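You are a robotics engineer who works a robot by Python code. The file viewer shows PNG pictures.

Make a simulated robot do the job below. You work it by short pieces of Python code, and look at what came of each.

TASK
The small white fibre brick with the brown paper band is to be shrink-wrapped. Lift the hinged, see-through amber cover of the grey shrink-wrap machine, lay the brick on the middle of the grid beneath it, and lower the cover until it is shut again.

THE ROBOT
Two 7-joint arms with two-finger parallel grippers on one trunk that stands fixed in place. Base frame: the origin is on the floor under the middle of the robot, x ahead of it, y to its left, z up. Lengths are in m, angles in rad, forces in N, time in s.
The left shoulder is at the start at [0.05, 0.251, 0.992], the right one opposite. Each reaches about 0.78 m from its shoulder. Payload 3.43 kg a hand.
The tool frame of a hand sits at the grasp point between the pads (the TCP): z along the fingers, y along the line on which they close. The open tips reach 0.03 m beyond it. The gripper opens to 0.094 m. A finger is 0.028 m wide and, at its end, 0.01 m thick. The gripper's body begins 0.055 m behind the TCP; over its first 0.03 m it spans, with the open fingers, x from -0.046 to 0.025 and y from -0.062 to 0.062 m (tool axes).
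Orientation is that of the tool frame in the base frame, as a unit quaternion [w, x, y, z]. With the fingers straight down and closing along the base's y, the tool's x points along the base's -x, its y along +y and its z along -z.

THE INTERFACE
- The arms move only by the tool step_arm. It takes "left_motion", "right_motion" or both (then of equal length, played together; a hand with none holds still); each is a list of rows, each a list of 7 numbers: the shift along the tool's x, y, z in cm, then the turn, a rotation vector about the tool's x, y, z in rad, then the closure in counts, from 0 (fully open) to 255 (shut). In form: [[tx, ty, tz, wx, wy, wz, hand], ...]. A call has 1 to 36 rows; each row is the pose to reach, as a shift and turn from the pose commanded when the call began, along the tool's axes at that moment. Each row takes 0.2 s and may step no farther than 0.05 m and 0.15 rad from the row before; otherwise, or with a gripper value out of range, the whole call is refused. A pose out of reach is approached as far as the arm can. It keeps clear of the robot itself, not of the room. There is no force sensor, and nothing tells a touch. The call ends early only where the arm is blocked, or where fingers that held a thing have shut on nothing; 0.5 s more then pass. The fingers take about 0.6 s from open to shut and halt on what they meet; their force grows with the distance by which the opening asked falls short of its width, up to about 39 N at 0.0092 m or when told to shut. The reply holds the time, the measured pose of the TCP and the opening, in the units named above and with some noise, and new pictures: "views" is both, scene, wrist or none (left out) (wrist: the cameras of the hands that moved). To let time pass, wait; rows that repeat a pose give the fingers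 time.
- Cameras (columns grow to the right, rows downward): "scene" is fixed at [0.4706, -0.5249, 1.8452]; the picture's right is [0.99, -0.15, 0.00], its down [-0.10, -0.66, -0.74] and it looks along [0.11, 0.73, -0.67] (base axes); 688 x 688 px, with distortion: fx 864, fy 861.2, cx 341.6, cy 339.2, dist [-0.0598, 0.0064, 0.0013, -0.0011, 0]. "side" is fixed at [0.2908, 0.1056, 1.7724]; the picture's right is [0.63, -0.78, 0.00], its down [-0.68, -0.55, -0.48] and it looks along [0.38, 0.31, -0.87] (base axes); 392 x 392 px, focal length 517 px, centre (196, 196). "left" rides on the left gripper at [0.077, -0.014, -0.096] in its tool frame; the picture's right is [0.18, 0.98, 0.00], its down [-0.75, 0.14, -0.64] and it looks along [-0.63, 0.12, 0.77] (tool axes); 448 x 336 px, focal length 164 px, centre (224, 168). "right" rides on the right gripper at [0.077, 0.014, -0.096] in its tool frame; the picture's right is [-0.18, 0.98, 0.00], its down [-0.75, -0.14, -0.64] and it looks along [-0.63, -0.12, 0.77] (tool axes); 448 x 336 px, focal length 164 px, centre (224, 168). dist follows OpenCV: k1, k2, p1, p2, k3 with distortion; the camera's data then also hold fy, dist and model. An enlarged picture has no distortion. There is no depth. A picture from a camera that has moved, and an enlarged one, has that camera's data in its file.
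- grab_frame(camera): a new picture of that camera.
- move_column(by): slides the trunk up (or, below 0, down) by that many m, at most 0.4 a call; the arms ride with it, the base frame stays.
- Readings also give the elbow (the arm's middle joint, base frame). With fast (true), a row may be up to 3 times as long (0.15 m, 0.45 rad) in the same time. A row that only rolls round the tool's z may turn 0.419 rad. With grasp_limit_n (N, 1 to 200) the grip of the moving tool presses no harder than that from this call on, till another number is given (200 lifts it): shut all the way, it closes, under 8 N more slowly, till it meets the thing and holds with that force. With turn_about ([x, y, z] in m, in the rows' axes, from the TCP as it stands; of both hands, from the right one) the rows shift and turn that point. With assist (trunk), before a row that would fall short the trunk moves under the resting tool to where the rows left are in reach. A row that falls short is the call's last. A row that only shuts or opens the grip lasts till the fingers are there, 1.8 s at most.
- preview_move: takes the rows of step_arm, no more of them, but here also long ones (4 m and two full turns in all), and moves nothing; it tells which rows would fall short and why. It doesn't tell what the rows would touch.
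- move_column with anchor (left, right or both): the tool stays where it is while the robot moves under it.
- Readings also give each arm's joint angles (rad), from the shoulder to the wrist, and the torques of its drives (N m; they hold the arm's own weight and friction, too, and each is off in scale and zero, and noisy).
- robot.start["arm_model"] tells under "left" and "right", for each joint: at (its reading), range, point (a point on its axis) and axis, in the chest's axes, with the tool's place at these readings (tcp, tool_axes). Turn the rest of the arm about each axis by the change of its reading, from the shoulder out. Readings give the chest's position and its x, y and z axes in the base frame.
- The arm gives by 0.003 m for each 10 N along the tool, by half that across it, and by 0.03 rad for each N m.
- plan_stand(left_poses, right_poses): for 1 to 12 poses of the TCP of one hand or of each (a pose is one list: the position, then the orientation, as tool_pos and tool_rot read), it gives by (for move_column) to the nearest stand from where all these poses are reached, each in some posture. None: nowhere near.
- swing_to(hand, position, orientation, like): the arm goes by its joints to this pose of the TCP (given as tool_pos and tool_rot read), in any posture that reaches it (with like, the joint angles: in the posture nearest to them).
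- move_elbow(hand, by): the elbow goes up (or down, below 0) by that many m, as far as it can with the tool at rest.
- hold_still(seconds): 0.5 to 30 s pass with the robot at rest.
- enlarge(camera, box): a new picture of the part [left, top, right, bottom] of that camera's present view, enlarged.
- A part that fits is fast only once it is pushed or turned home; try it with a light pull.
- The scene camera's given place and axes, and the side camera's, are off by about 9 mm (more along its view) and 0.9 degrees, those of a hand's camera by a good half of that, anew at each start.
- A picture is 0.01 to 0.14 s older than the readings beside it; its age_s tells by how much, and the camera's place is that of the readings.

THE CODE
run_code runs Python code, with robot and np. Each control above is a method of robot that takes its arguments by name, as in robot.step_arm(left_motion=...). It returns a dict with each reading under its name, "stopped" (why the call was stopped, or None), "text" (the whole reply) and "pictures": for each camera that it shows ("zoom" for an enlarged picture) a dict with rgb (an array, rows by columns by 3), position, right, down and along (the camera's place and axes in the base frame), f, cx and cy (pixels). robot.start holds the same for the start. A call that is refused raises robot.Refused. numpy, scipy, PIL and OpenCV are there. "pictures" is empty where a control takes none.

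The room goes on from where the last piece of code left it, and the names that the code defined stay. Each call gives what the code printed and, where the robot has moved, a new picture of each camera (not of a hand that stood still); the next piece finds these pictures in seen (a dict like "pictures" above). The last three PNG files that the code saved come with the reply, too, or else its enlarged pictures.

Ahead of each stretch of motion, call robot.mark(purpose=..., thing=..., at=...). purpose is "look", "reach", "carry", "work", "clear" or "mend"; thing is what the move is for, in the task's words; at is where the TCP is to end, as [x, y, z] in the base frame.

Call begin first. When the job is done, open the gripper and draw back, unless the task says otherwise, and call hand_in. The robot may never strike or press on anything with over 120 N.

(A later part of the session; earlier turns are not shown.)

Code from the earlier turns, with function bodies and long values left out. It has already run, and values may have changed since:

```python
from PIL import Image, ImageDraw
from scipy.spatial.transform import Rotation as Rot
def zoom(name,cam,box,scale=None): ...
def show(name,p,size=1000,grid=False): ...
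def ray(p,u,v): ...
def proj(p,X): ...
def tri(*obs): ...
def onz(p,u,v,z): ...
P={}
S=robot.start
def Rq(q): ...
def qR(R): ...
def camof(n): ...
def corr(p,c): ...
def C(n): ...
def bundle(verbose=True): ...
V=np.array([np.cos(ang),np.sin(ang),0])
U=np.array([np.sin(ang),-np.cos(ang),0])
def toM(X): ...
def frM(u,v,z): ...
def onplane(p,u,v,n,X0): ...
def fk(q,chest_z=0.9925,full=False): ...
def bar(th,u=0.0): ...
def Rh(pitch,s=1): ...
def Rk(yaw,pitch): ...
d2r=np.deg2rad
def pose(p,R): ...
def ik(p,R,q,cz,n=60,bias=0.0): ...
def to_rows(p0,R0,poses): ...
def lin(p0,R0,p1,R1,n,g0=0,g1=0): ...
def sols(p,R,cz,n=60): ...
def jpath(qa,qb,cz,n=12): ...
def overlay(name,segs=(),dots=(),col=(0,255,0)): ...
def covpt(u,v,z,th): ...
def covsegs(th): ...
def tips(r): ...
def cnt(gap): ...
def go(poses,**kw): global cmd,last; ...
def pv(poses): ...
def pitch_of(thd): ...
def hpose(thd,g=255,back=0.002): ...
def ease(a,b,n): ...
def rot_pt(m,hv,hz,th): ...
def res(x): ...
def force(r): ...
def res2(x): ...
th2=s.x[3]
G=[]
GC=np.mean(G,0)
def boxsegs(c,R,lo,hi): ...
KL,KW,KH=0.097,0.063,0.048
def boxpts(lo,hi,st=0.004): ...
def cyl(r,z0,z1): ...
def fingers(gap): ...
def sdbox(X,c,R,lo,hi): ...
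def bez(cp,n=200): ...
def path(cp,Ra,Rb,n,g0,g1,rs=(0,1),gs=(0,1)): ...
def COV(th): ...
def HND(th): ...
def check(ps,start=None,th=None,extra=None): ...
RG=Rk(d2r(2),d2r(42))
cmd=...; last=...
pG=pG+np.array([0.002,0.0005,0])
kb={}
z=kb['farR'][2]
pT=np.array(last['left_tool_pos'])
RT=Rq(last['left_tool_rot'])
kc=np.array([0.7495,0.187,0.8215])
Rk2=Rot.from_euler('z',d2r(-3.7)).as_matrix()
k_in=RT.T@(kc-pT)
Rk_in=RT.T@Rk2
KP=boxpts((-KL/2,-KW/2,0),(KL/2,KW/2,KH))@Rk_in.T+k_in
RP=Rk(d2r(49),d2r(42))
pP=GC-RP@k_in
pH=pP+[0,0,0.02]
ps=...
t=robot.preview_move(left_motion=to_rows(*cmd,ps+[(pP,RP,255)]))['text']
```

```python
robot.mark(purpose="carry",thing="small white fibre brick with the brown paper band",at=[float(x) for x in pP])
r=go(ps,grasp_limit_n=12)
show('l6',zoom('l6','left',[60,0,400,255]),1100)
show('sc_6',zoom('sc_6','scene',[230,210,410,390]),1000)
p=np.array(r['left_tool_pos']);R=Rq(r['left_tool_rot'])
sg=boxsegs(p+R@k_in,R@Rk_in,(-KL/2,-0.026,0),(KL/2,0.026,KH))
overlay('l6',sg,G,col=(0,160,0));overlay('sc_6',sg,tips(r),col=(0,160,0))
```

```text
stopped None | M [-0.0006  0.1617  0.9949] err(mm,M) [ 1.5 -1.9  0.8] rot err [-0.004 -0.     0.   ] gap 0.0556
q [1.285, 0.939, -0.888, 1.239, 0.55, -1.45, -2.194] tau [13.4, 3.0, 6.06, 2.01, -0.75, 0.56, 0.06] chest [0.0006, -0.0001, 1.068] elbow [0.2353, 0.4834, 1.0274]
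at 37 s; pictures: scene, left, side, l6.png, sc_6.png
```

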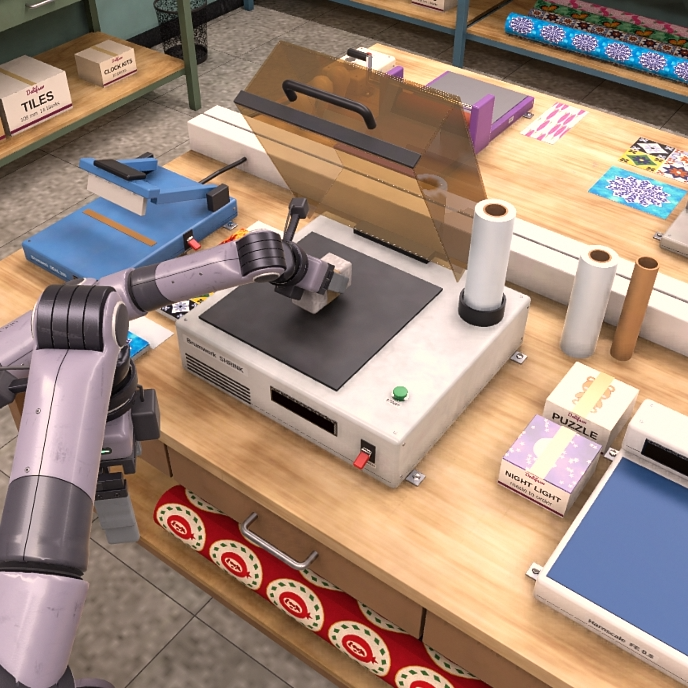

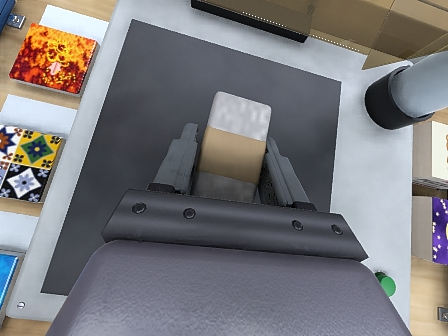

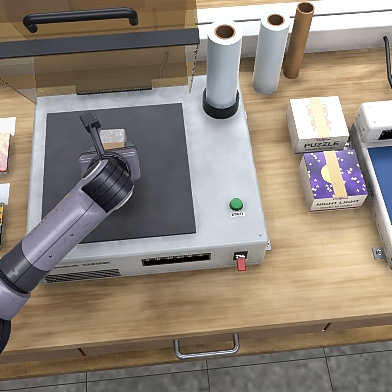

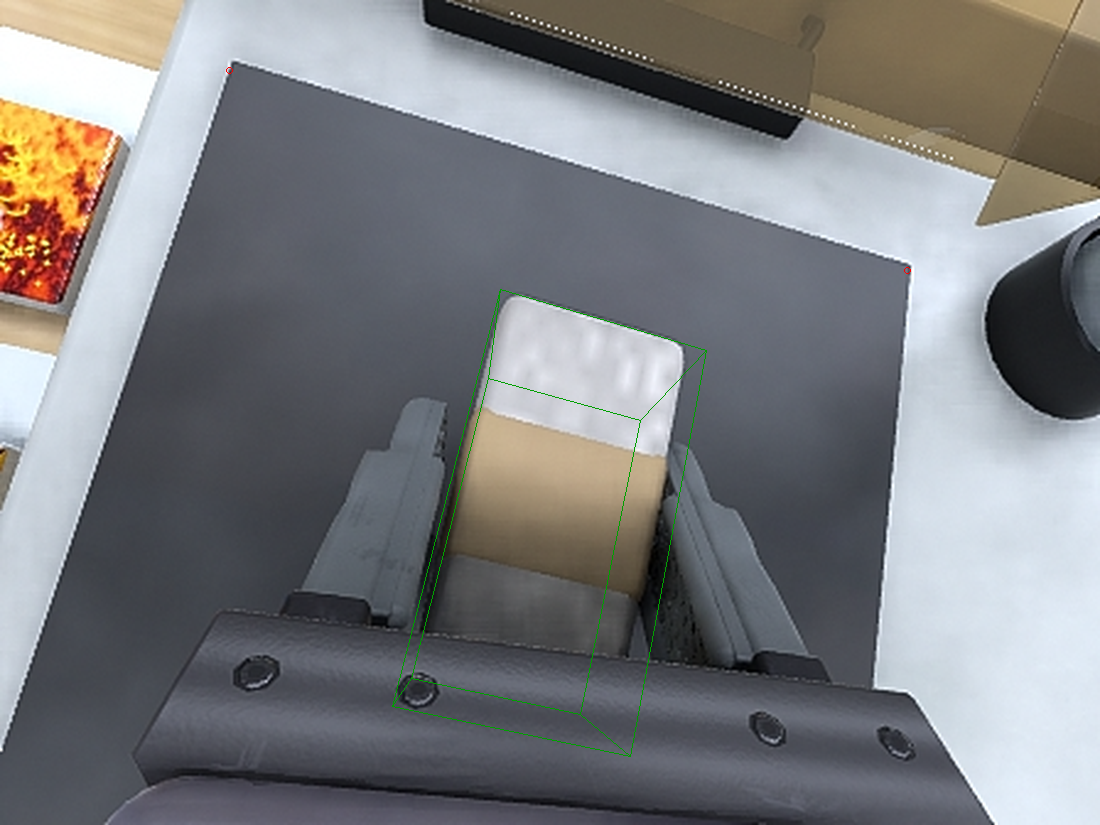

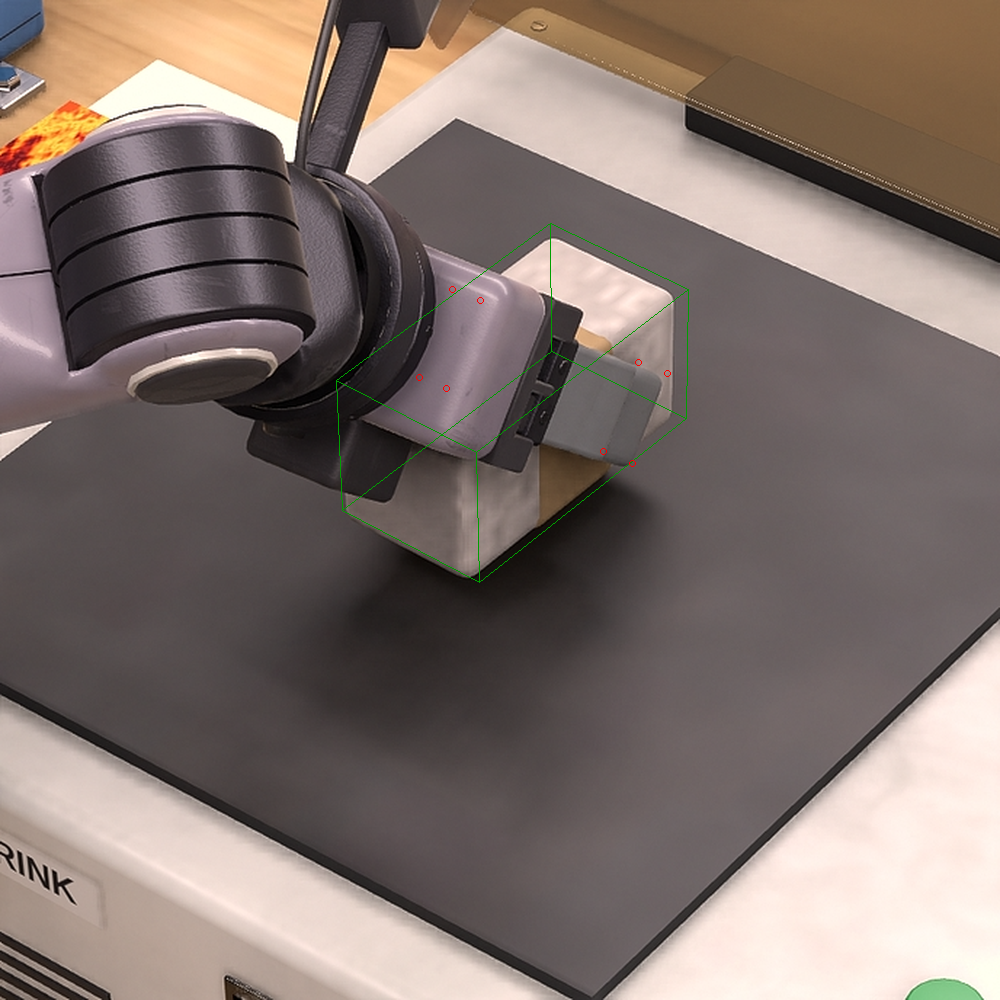

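```python
for l in ([('sc_3',406,841),('si_2',187,453),('l6',232,61)],[('sc_3',868,1046),('si_3',728,411),('l6',911,267)]):
    X,e=tri(*[(C(a),u,v) for a,u,v in l]);print(toM(X),e)
for z in (0.932,0.934,0.936):
    a=onz(C('l6'),232,61,z);b=onz(C('l6'),911,267,z);print(z,toM(a),toM(b),np.linalg.norm(a-b))
pP2=pP+0.002*V+[0,0,-0.0003]
B60=frM(0,0.180,1.3005)
RH=Rh(d2r(18),-1);pB=B60-0.065*RH[:,2]
down=[(pH+(pP2-pH)*t,RP,255) for t in (0.5,0.85,1.0)]+[(pP2,RP,0)]
up=path([pP2,pP2-0.16*RP[:,2],frM(0,0.02,1.22),pB-0.06*RH[:,2],pB],RP,RH,20,0,cnt(0.034),rs=(0.15,0.97),gs=(0.35,0.85))
BR=(GC,Rot.from_euler('z',d2r(44)).as_matrix(),(-KL/2,-KW/2,0),(KL/2,KW/2,KH))
check(up,start=(pP2,RP))
pv(down+up+[(B60-0.006*RH[:,2],RH,160)])
```

```text
[-0.1407  0.3199  0.9329] [0.0009089008526786466, 0.0011923737652139524, 0.0021010139221733907]
[0.139  0.3177 0.9335] [0.0009262743669397962, 2.2670260056453607e-05, 0.0009479011764403]
0.932 [-0.1415  0.3236  0.932 ] [0.141  0.3205 0.932 ] 0.2824724140149567
0.934 [-0.1402  0.3217  0.934 ] [0.1393 0.3186 0.934 ] 0.27944579632796795
0.936 [-0.1388  0.3197  0.936 ] [0.1376 0.3166 0.936 ] 0.27641917864097926
[-0.0016  0.1588  0.9801] step 0.009 0.000 g 0 cov 0.055 bar 0.143 mach 0.019 brick 0.011 roll 0.15
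[-0.001   0.1496  0.9891] step 0.013 0.000 g 0 cov 0.059 bar 0.137 mach 0.028 brick 0.012 roll 0.15
[-0.0003  0.1385  1.0008] step 0.016 0.000 g 0 cov 0.063 bar 0.131 mach 0.039 brick 0.013 roll 0.16
[0.0003 0.1261 1.0152] step 0.019 0.065 g 0 cov 0.068 bar 0.127 mach 0.051 brick 0.013 roll 0.16
[0.001  0.113  1.0322] step 0.021 0.077 g 0 cov 0.073 bar 0.125 mach 0.064 brick 0.018 roll 0.17
[0.0015 0.1    1.0517] step 0.023 0.088 g 0 cov 0.078 bar 0.122 mach 0.080 brick 0.035 roll 0.18
[0.0018 0.0875 1.0735] step 0.025 0.097 g 0 cov 0.083 bar 0.118 mach 0.098 brick 0.056 roll 0.19
[0.002  0.0763 1.0973] step 0.026 0.104 g 16 cov 0.092 bar 0.119 mach 0.119 brick 0.079 roll 0.20
[0.0021 0.0668 1.1227] step 0.027 0.109 g 32 cov 0.095 bar 0.123 mach 0.142 brick 0.104 roll 0.21
[0.002  0.0594 1.1492] step 0.028 0.113 g 48 cov 0.087 bar 0.129 mach 0.167 brick 0.129 roll 0.22
[0.0018 0.0546 1.1763] step 0.028 0.115 g 65 cov 0.076 bar 0.117 mach 0.193 brick 0.155 roll 0.23
[0.0015 0.0523 1.2033] step 0.027 0.116 g 81 cov 0.066 bar 0.099 mach 0.221 brick 0.181 roll 0.24
[0.0011 0.0529 1.2296] step 0.026 0.114 g 97 cov 0.063 bar 0.084 mach 0.249 brick 0.206 roll 0.25
[0.0008 0.0562 1.2545] step 0.025 0.111 g 113 cov 0.068 bar 0.071 mach 0.276 brick 0.231 roll 0.27
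[0.0005 0.0624 1.2771] step 0.023 0.106 g 130 cov 0.073 bar 0.063 mach 0.301 brick 0.254 roll 0.28
[0.0003 0.0713 1.2965] step 0.021 0.100 g 146 cov 0.071 bar 0.057 mach 0.324 brick 0.275 roll 0.28
[0.0001 0.083  1.3114] step 0.019 0.091 g 162 cov 0.065 bar 0.052 mach 0.343 brick 0.293 roll 0.28
[0.     0.0965 1.3202] step 0.016 0.081 g 162 cov 0.059 bar 0.044 mach 0.353 brick 0.302 roll 0.27
[0.     0.1091 1.3223] step 0.013 0.070 g 162 cov 0.051 bar 0.035 mach 0.356 brick 0.305 roll 0.27
[-0.      0.1182  1.3206] step 0.009 0.024 g 162 cov 0.045 bar 0.026 mach 0.355 brick 0.304 roll 0.26
every row is in reach
at 37 s; pictures: scene, side
```

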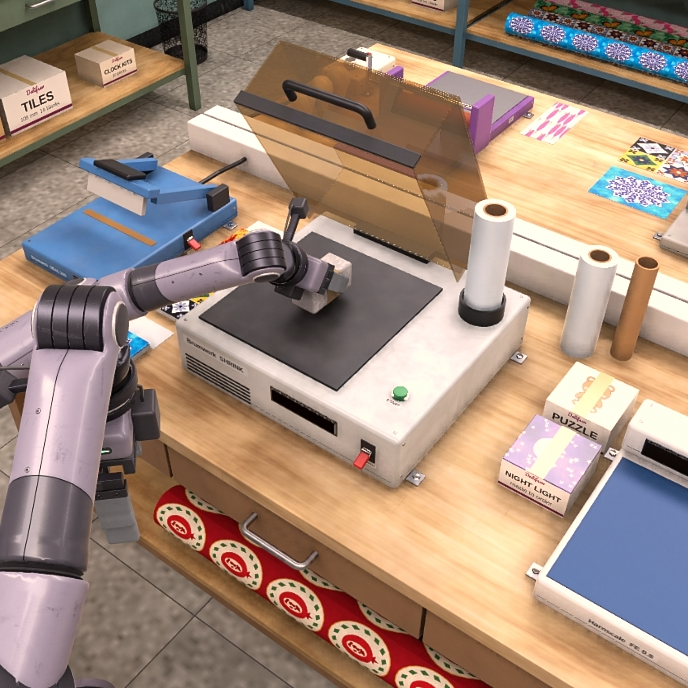

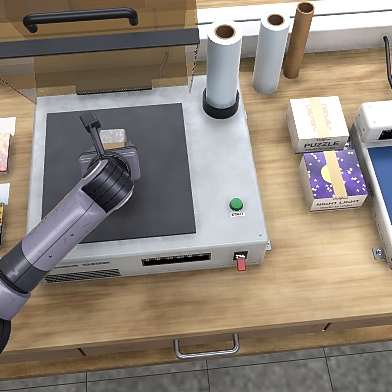

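```python
r=go(down)
show('l7',zoom('l7','left',[60,0,400,255]),1000)
show('sc_7',zoom('sc_7','scene',[230,210,410,390]),900)
```

```text
stopped None | M [-0.0024  0.1646  0.9731] err(mm,M) [-0.3 -1.  -0.7] rot err [-0.002  0.001 -0.001] gap 0.0939
q [1.241, 0.946, -0.894, 1.241, 0.543, -1.41, -2.166] tau [12.94, 3.2, 5.89, 2.56, -0.71, 0.58, 0.03] chest [0.0005, -0.0002, 1.0679] elbow [0.2321, 0.484, 1.0185]
at 38 s; pictures: scene, left, side, l7.png, sc_7.png
```

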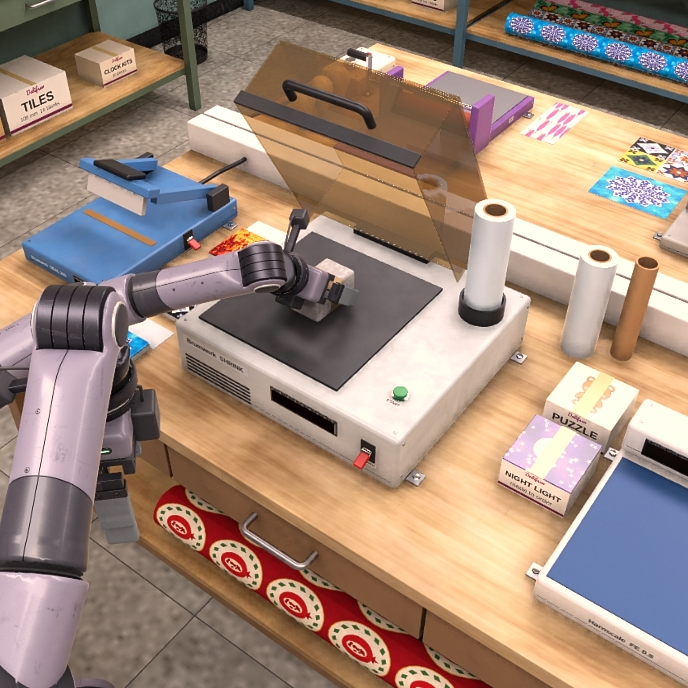

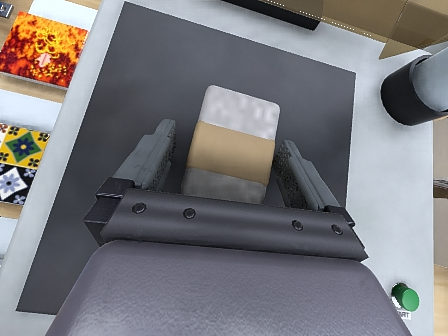

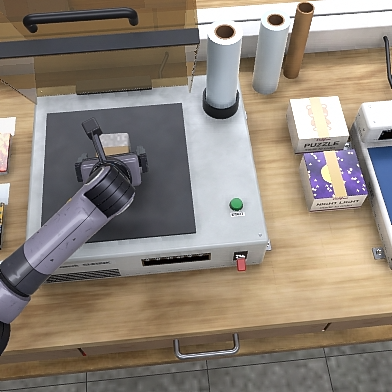

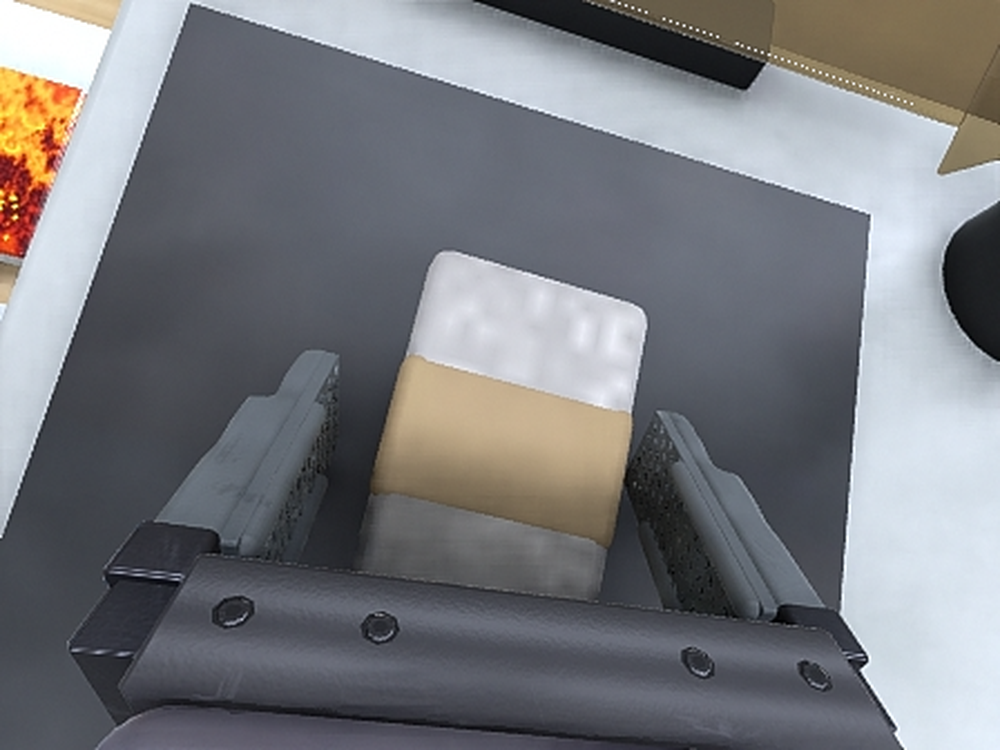

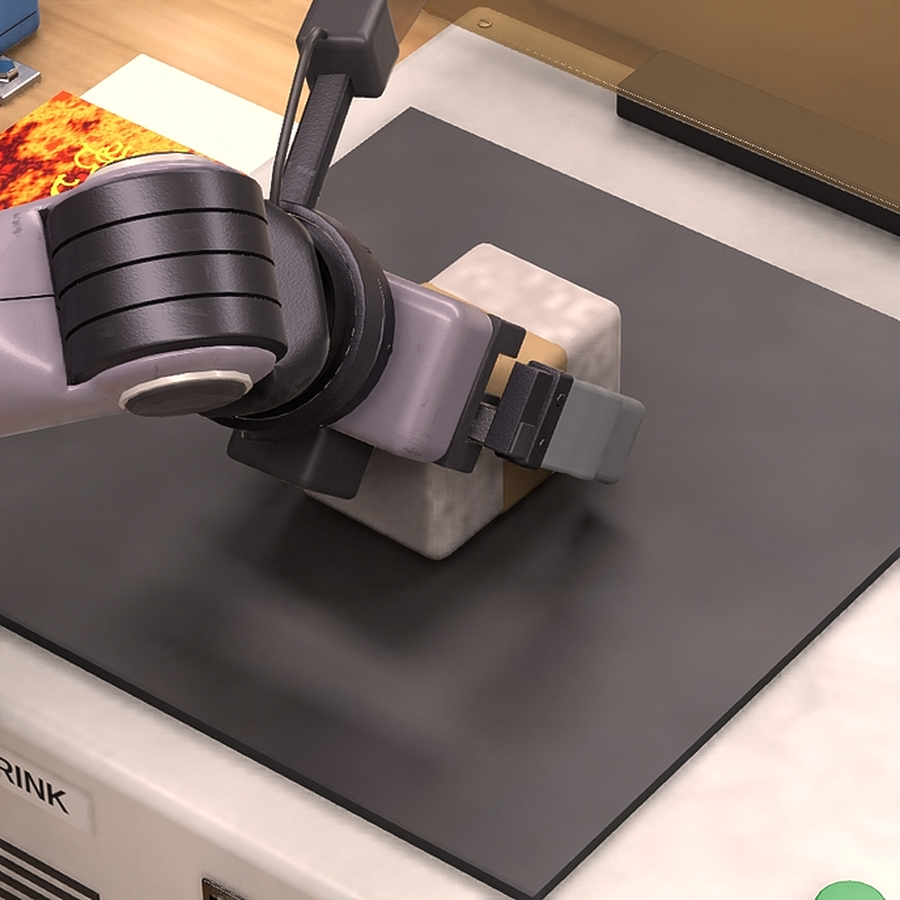

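```python
robot.mark(purpose="reach",thing="handle of the amber cover",at=[float(x) for x in B60-0.006*RH[:,2]])
r=go(up)
show('l8',zoom('l8','left',[90,0,370,210]),1100)
show('sc_8',zoom('sc_8','scene',[170,40,530,400]),1300)
show('si_8',zoom('si_8','side',[10,40,230,260]),900)
overlay('l8',covsegs(th2)[:3],tips(r)+[B60,B60-0.04*U]);overlay('sc_8',covsegs(th2)[:3]+boxsegs(*BR),tips(r)+[B60+0.04*U],col=(0,200,0));overlay('si_8',boxsegs(*BR),G,col=(0,200,0))
```

```text
stopped None | M [0.0003 0.1163 1.3226] err(mm,M) [ 0.3 -1.9  2. ] rot err [-0.001 -0.002 -0.   ] gap 0.0487
q [1.803, 0.66, -0.637, 1.108, 0.134, -1.599, -1.1] tau [12.4, -1.42, 2.87, 2.58, -0.42, 1.08, -0.03] chest [0.0005, -0.0003, 1.0678] elbow [0.2811, 0.4238, 1.1366]
at 43 s; pictures: scene, left, side, l8.png, sc_8.png, si_8.png
```

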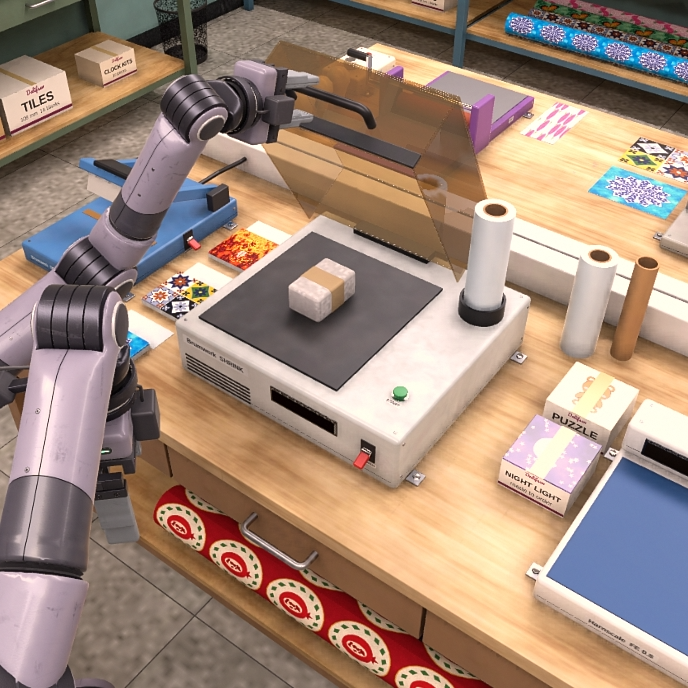

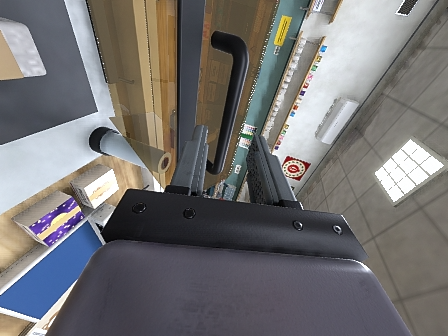

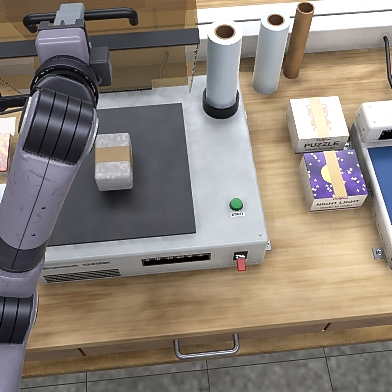

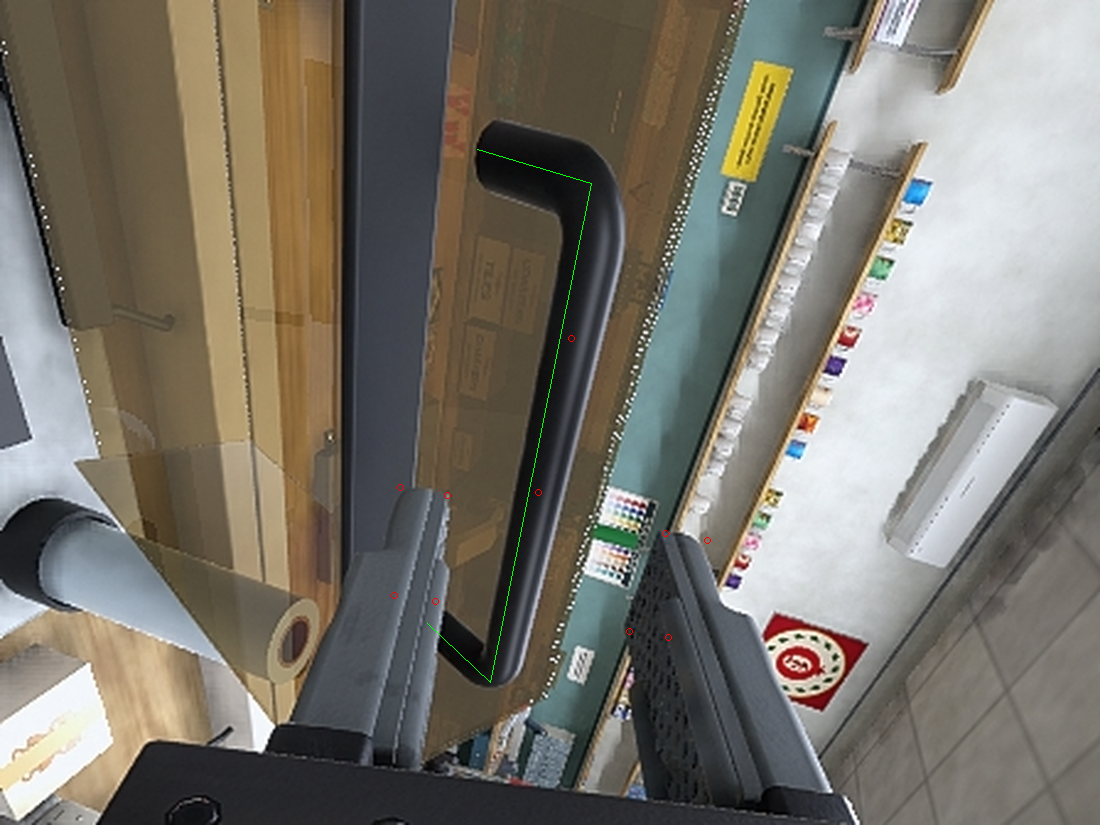

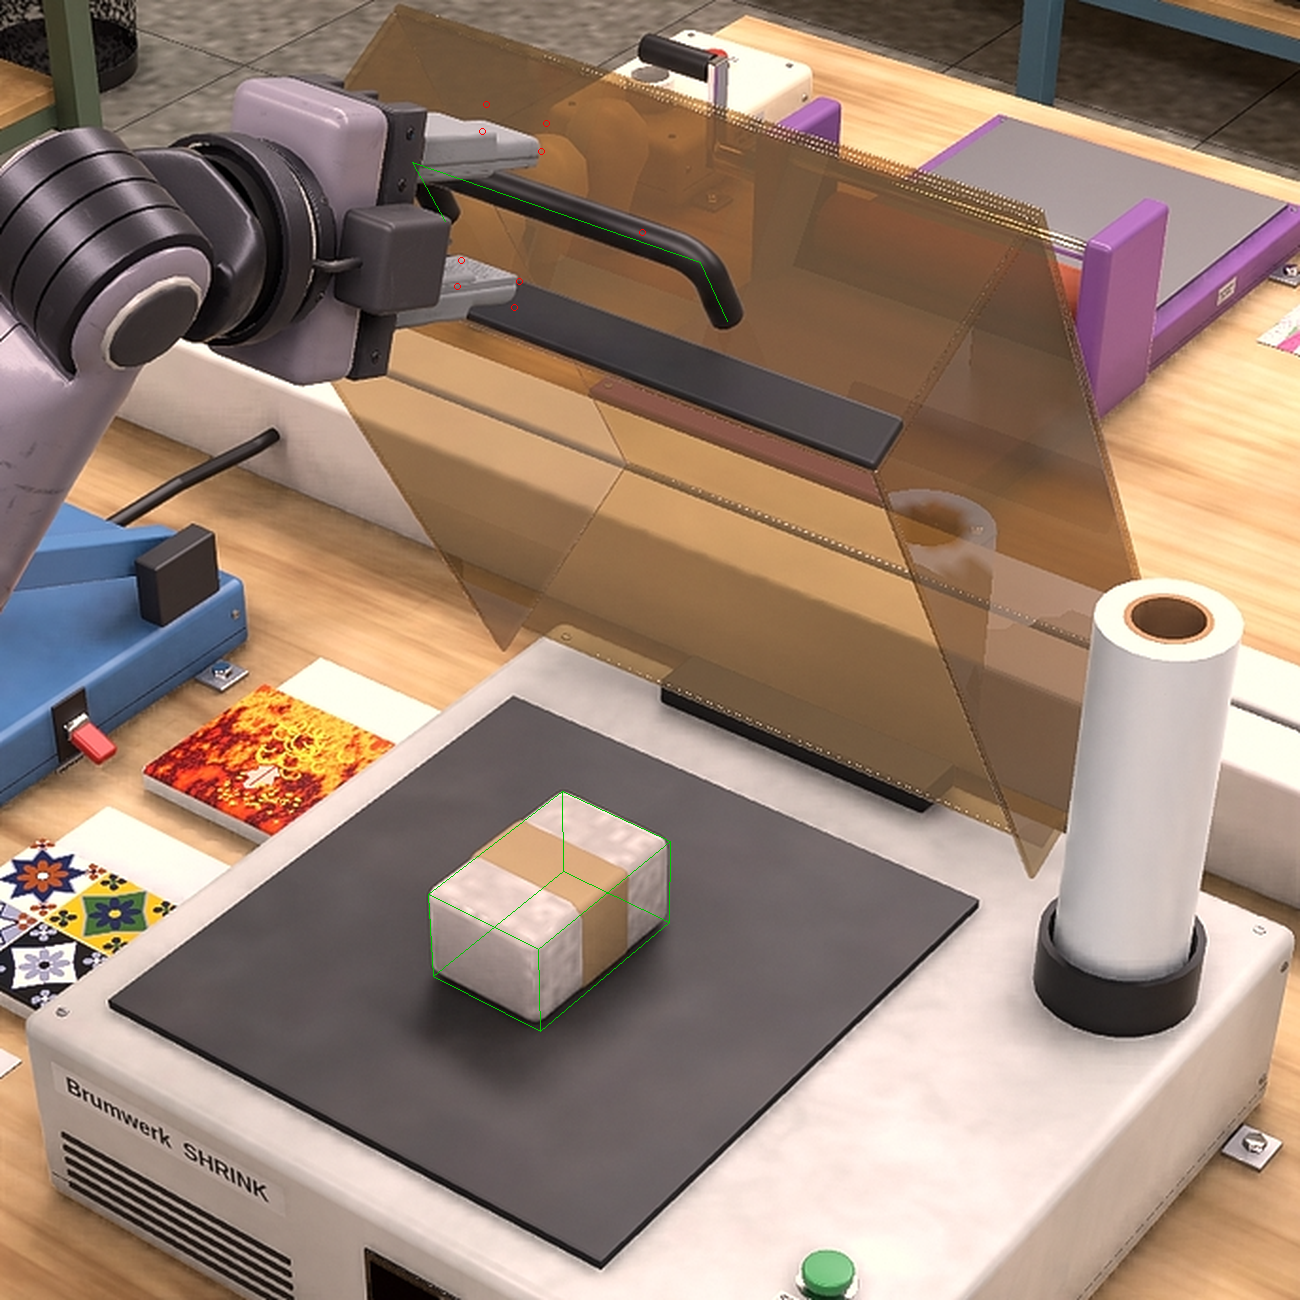

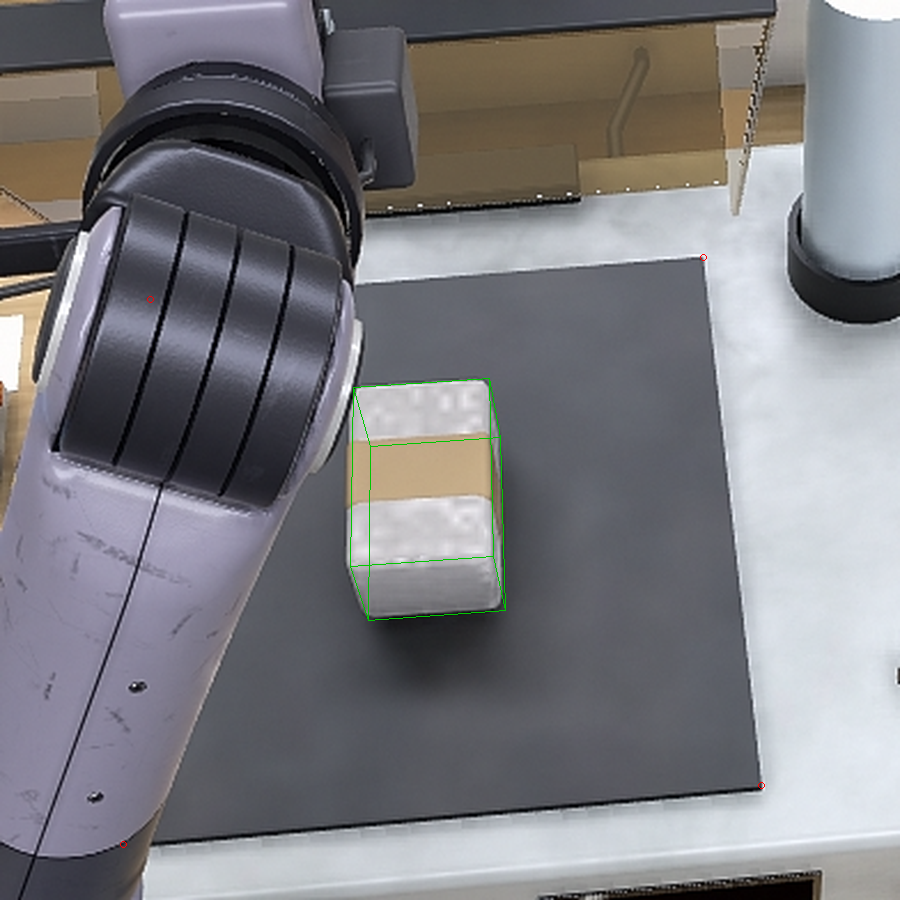

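```python
g=robot.grab_frame(camera='left');print(g['text'])
def pitch_of(thd): return d2r(np.interp(thd,[0,20,38,50,60.7],[5,6,10,14,18]))
TH0=60.7
print(toM(bar(d2r(TH0))))
app=[hpose(TH0,cnt(0.03),b) for b in (0.055,0.04,0.025,0.012,0.006)]
close=[hpose(t,255,0.006) for t in ease(TH0,0.8,22)]+[hpose(0.2,255,0.006),hpose(-0.3,255,0.006)]
out=[hpose(0,cnt(0.04),b) for b in (0.02,0.05,0.08,0.1)]
check(app,th=d2r(TH0))
pv(app+close+out)
```

```text
taken
[-0.      0.1795  1.3004]
[-0.      0.1272  1.3173] step 0.010 0.000 g 173 cov 0.039 bar 0.021 mach 0.353 brick 0.302 roll 0.25
[-0.      0.1415  1.3127] step 0.015 0.000 g 173 cov 0.028 bar 0.011 mach 0.349 brick 0.298 roll 0.25
[-0.      0.1557  1.3081] step 0.015 0.000 g 173 cov 0.017 bar 0.005 mach 0.344 brick 0.293 roll 0.24
[-0.      0.1681  1.3041] step 0.013 0.000 g 173 cov 0.007 bar 0.003 mach 0.340 brick 0.289 roll 0.23
[-0.      0.1738  1.3022] step 0.006 0.000 g 173 cov 0.003 bar 0.003 mach 0.338 brick 0.287 roll 0.23
left hand would fall short: row 33 (row 33: joint 4, 6 at its end (1 is at the shoulder); short by 0.005 m and 0.0 rad; the last pose is in reach with the trunk moved by 0.05 m; with assist the robot looks for a place from which the rows are in reach)
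at 43 s; pictures: scene, side
```

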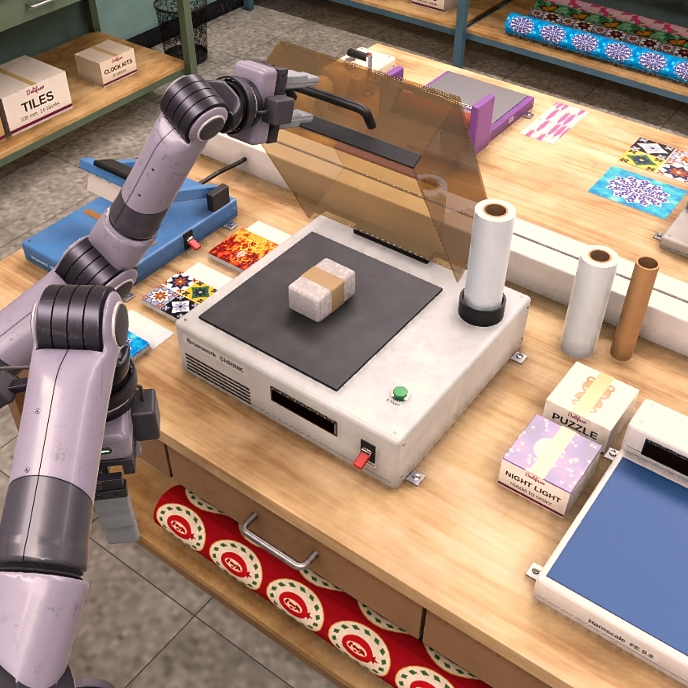

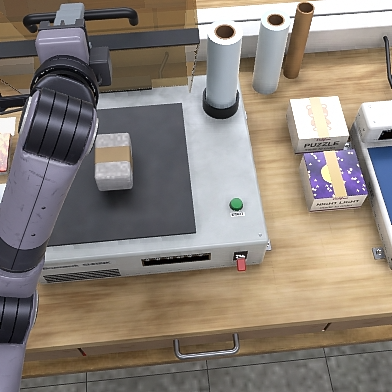

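```python
show('l9',zoom('l9','left',[90,0,370,210]),1100)
rr=dict(last);rr['left_finger_gap']=0.034
overlay('l9',covsegs(d2r(TH0))[:3],tips(rr))
```

```text
at 43 s; pictures: l9.png
```

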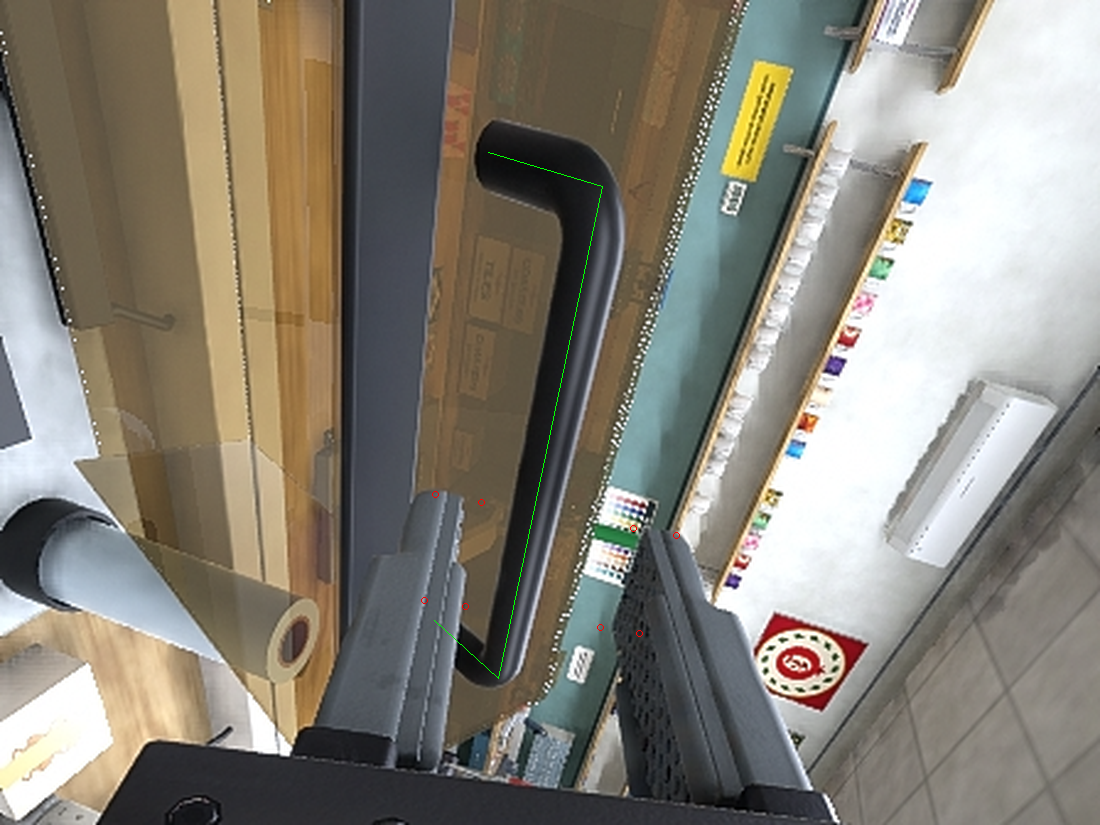

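```python
app=[hpose(TH0,cnt(0.03),b) for b in (0.056,0.042,0.027,0.014,0.007)]
r=go(app+[hpose(TH0,255,0.007)],grasp_limit_n=15)
show('l10',zoom('l10','left',[110,10,350,210]),1000)
overlay('l10',covsegs(d2r(TH0))[:3],tips(r))
```

```text
stopped None | M [0.0006 0.1722 1.3029] err(mm,M) [ 0.6 -0.7  0.4] rot err [ 0.001 -0.004  0.001] gap 0.0151
q [1.824, 0.621, -0.646, 0.845, 0.117, -1.374, -1.121] tau [14.58, -1.45, 2.35, 3.74, -0.52, 1.14, -0.02] chest [0.0005, -0.0002, 1.0678] elbow [0.2893, 0.4166, 1.1478]
at 46 s; pictures: scene, left, side, l10.png
```

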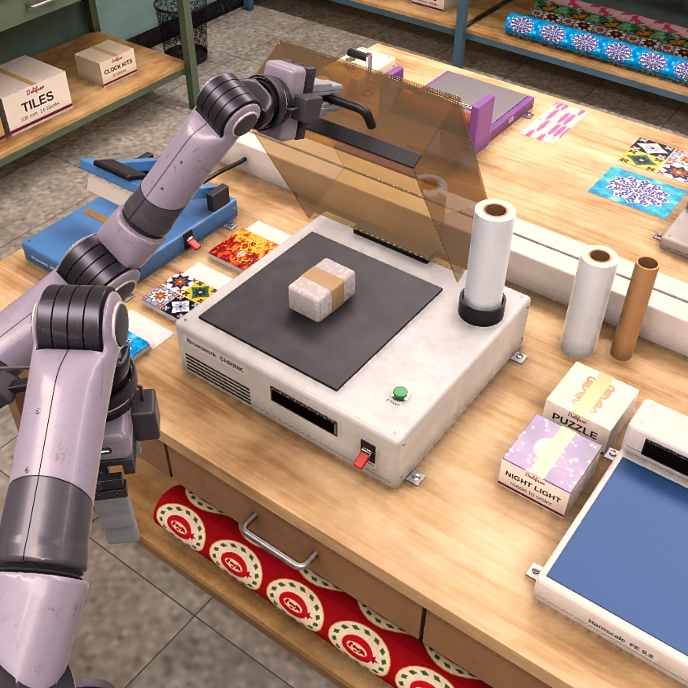

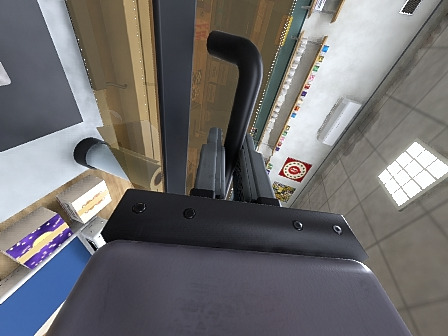

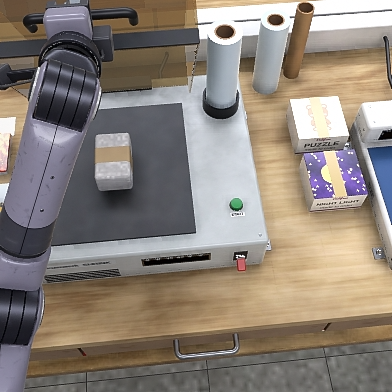

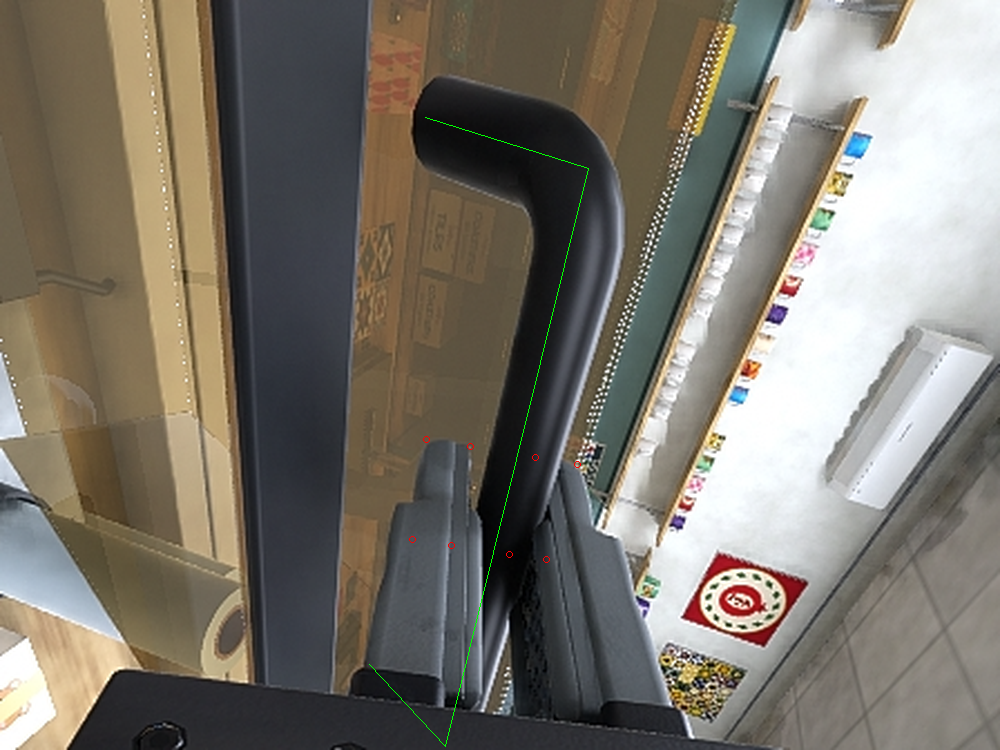

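```python
close=[hpose(t,255,0.007) for t in ease(TH0,1.0,22)]+[hpose(0.25,255,0.007),hpose(-0.2,255,0.007)]
robot.mark(purpose="work",thing="amber cover of the shrink-wrap machine",at=[float(x) for x in close[-1][0]])
r=go(close)
show('sc_11',zoom('sc_11','scene',[165,245,365,445]))
show('l11',zoom('l11','left',[110,0,350,200]),1000)
print(proj(C('sc_11'),P['strip_R_bot']),proj(C('sc_11'),P['cov_FR_top']))
```

```text
stopped None | M [-0.0007 -0.0513  0.971 ] err(mm,M) [-0.7 -1.7  1.1] rot err [-0.006  0.003  0.001] gap 0.0138
q [0.634, 1.082, -0.84, 2.295, -0.34, -1.826, -0.133] tau [7.06, 4.16, 5.07, 1.55, -0.61, 0.75, 0.05] chest [-0.0009, -0.0005, 1.0666] elbow [0.1499, 0.5089, 0.9486]
[861.2279 803.5977] [870.3563 474.9756]
at 51 s; pictures: scene, left, side, sc_11.png, l11.png
```

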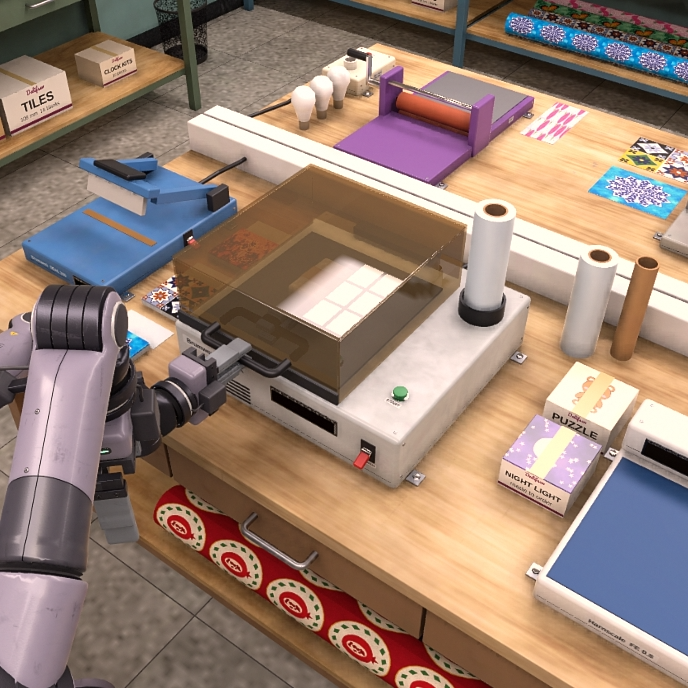

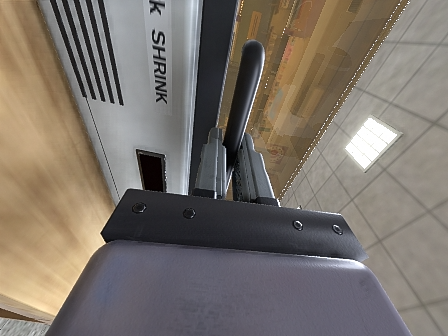

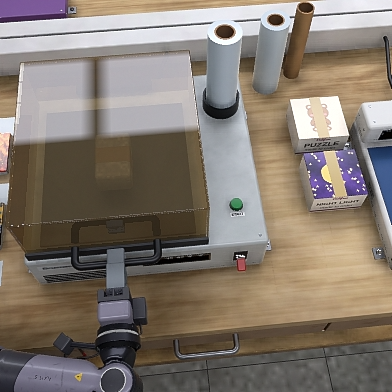

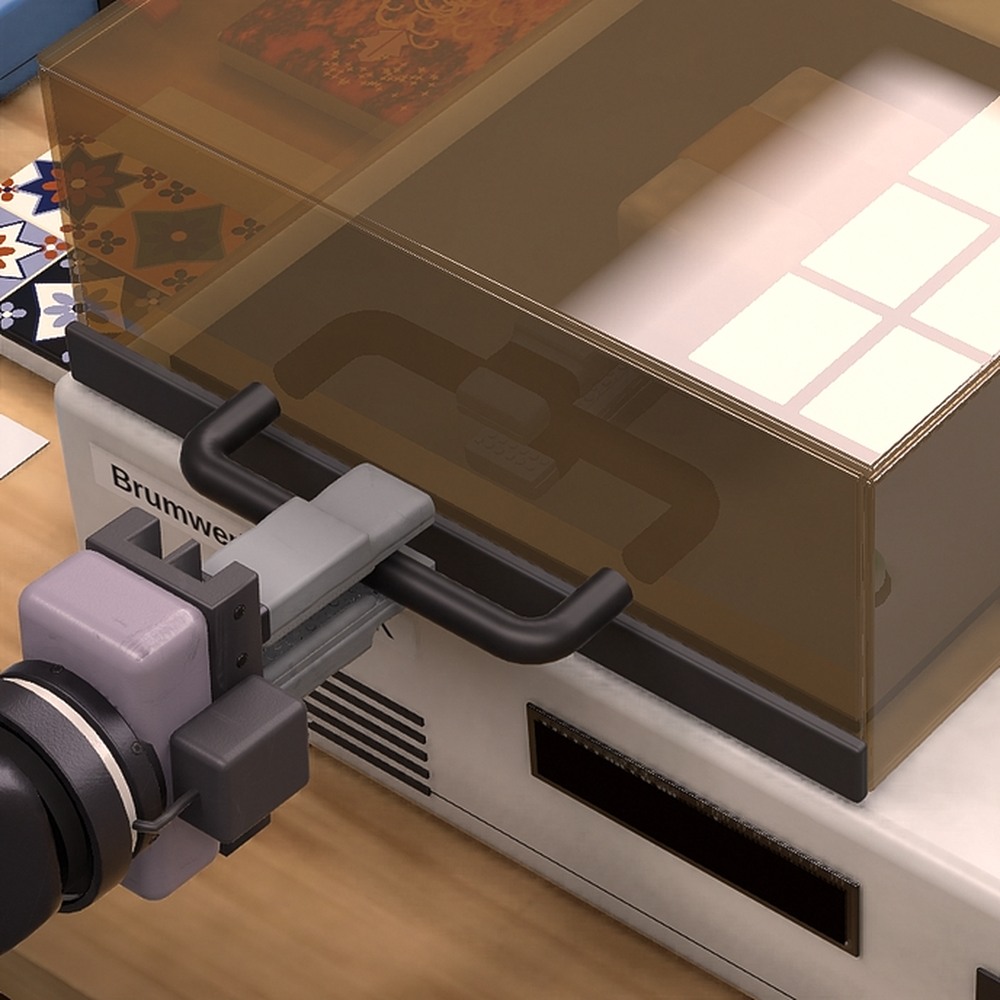

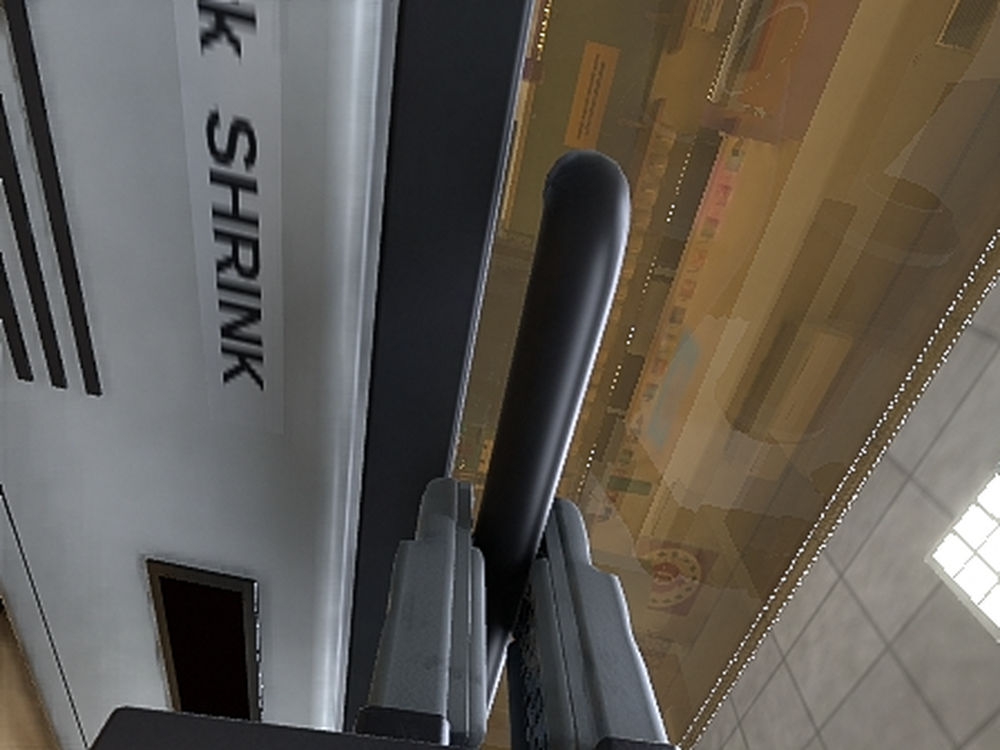

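```python
pe,Re,_=hpose(-0.36,255,0.008)
out=[(pe,Re,255),(pe,Re,cnt(0.045))]+path([pe,pe-0.05*Re[:,2],pe-0.09*Re[:,2]+0.03*U],Re,Re,6,cnt(0.045),0,gs=(0.2,0.8))
t=robot.preview_move(left_motion=to_rows(*cmd,out))['text'];print(t)
if t.startswith('every'):
    robot.mark(purpose="clear",thing="handle of the amber cover",at=[float(x) for x in out[-1][0]])
    r=go(out)
    show('sc_12',zoom('sc_12','scene',[165,245,365,445]))
    show('si_12',zoom('si_12','side',[0,10,280,290]))
    overlay('si_12',boxsegs(*BR),[P[k] for k in P if k.startswith('cov_')],col=(0,200,0))
    now=robot.grab_frame(camera='scene')['pictures']['scene']['rgb'].astype(float);st=S['pictures']['scene']['rgb'].astype(float)
    now*=np.median(st/(now+1e-3))
    Image.fromarray(np.clip(np.abs(now-st)*3,0,255).astype(np.uint8)).save('diff.png')
```

```text
every row is in reach
stopped None | M [ 0.0304 -0.1402  0.9773] err(mm,M) [0.4 0.1 0.5] rot err [-0.002 -0.    -0.   ] gap 0.094
q [0.478, 0.661, -0.754, 2.423, -0.764, -2.005, -0.545] tau [7.07, 2.94, 3.7, 3.18, -0.95, 0.57, 0.01] chest [-0.0012, -0.0002, 1.0671] elbow [0.1752, 0.4204, 0.8589]
at 54 s; pictures: scene, left, side, sc_12.png, si_12.png, diff.png
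```

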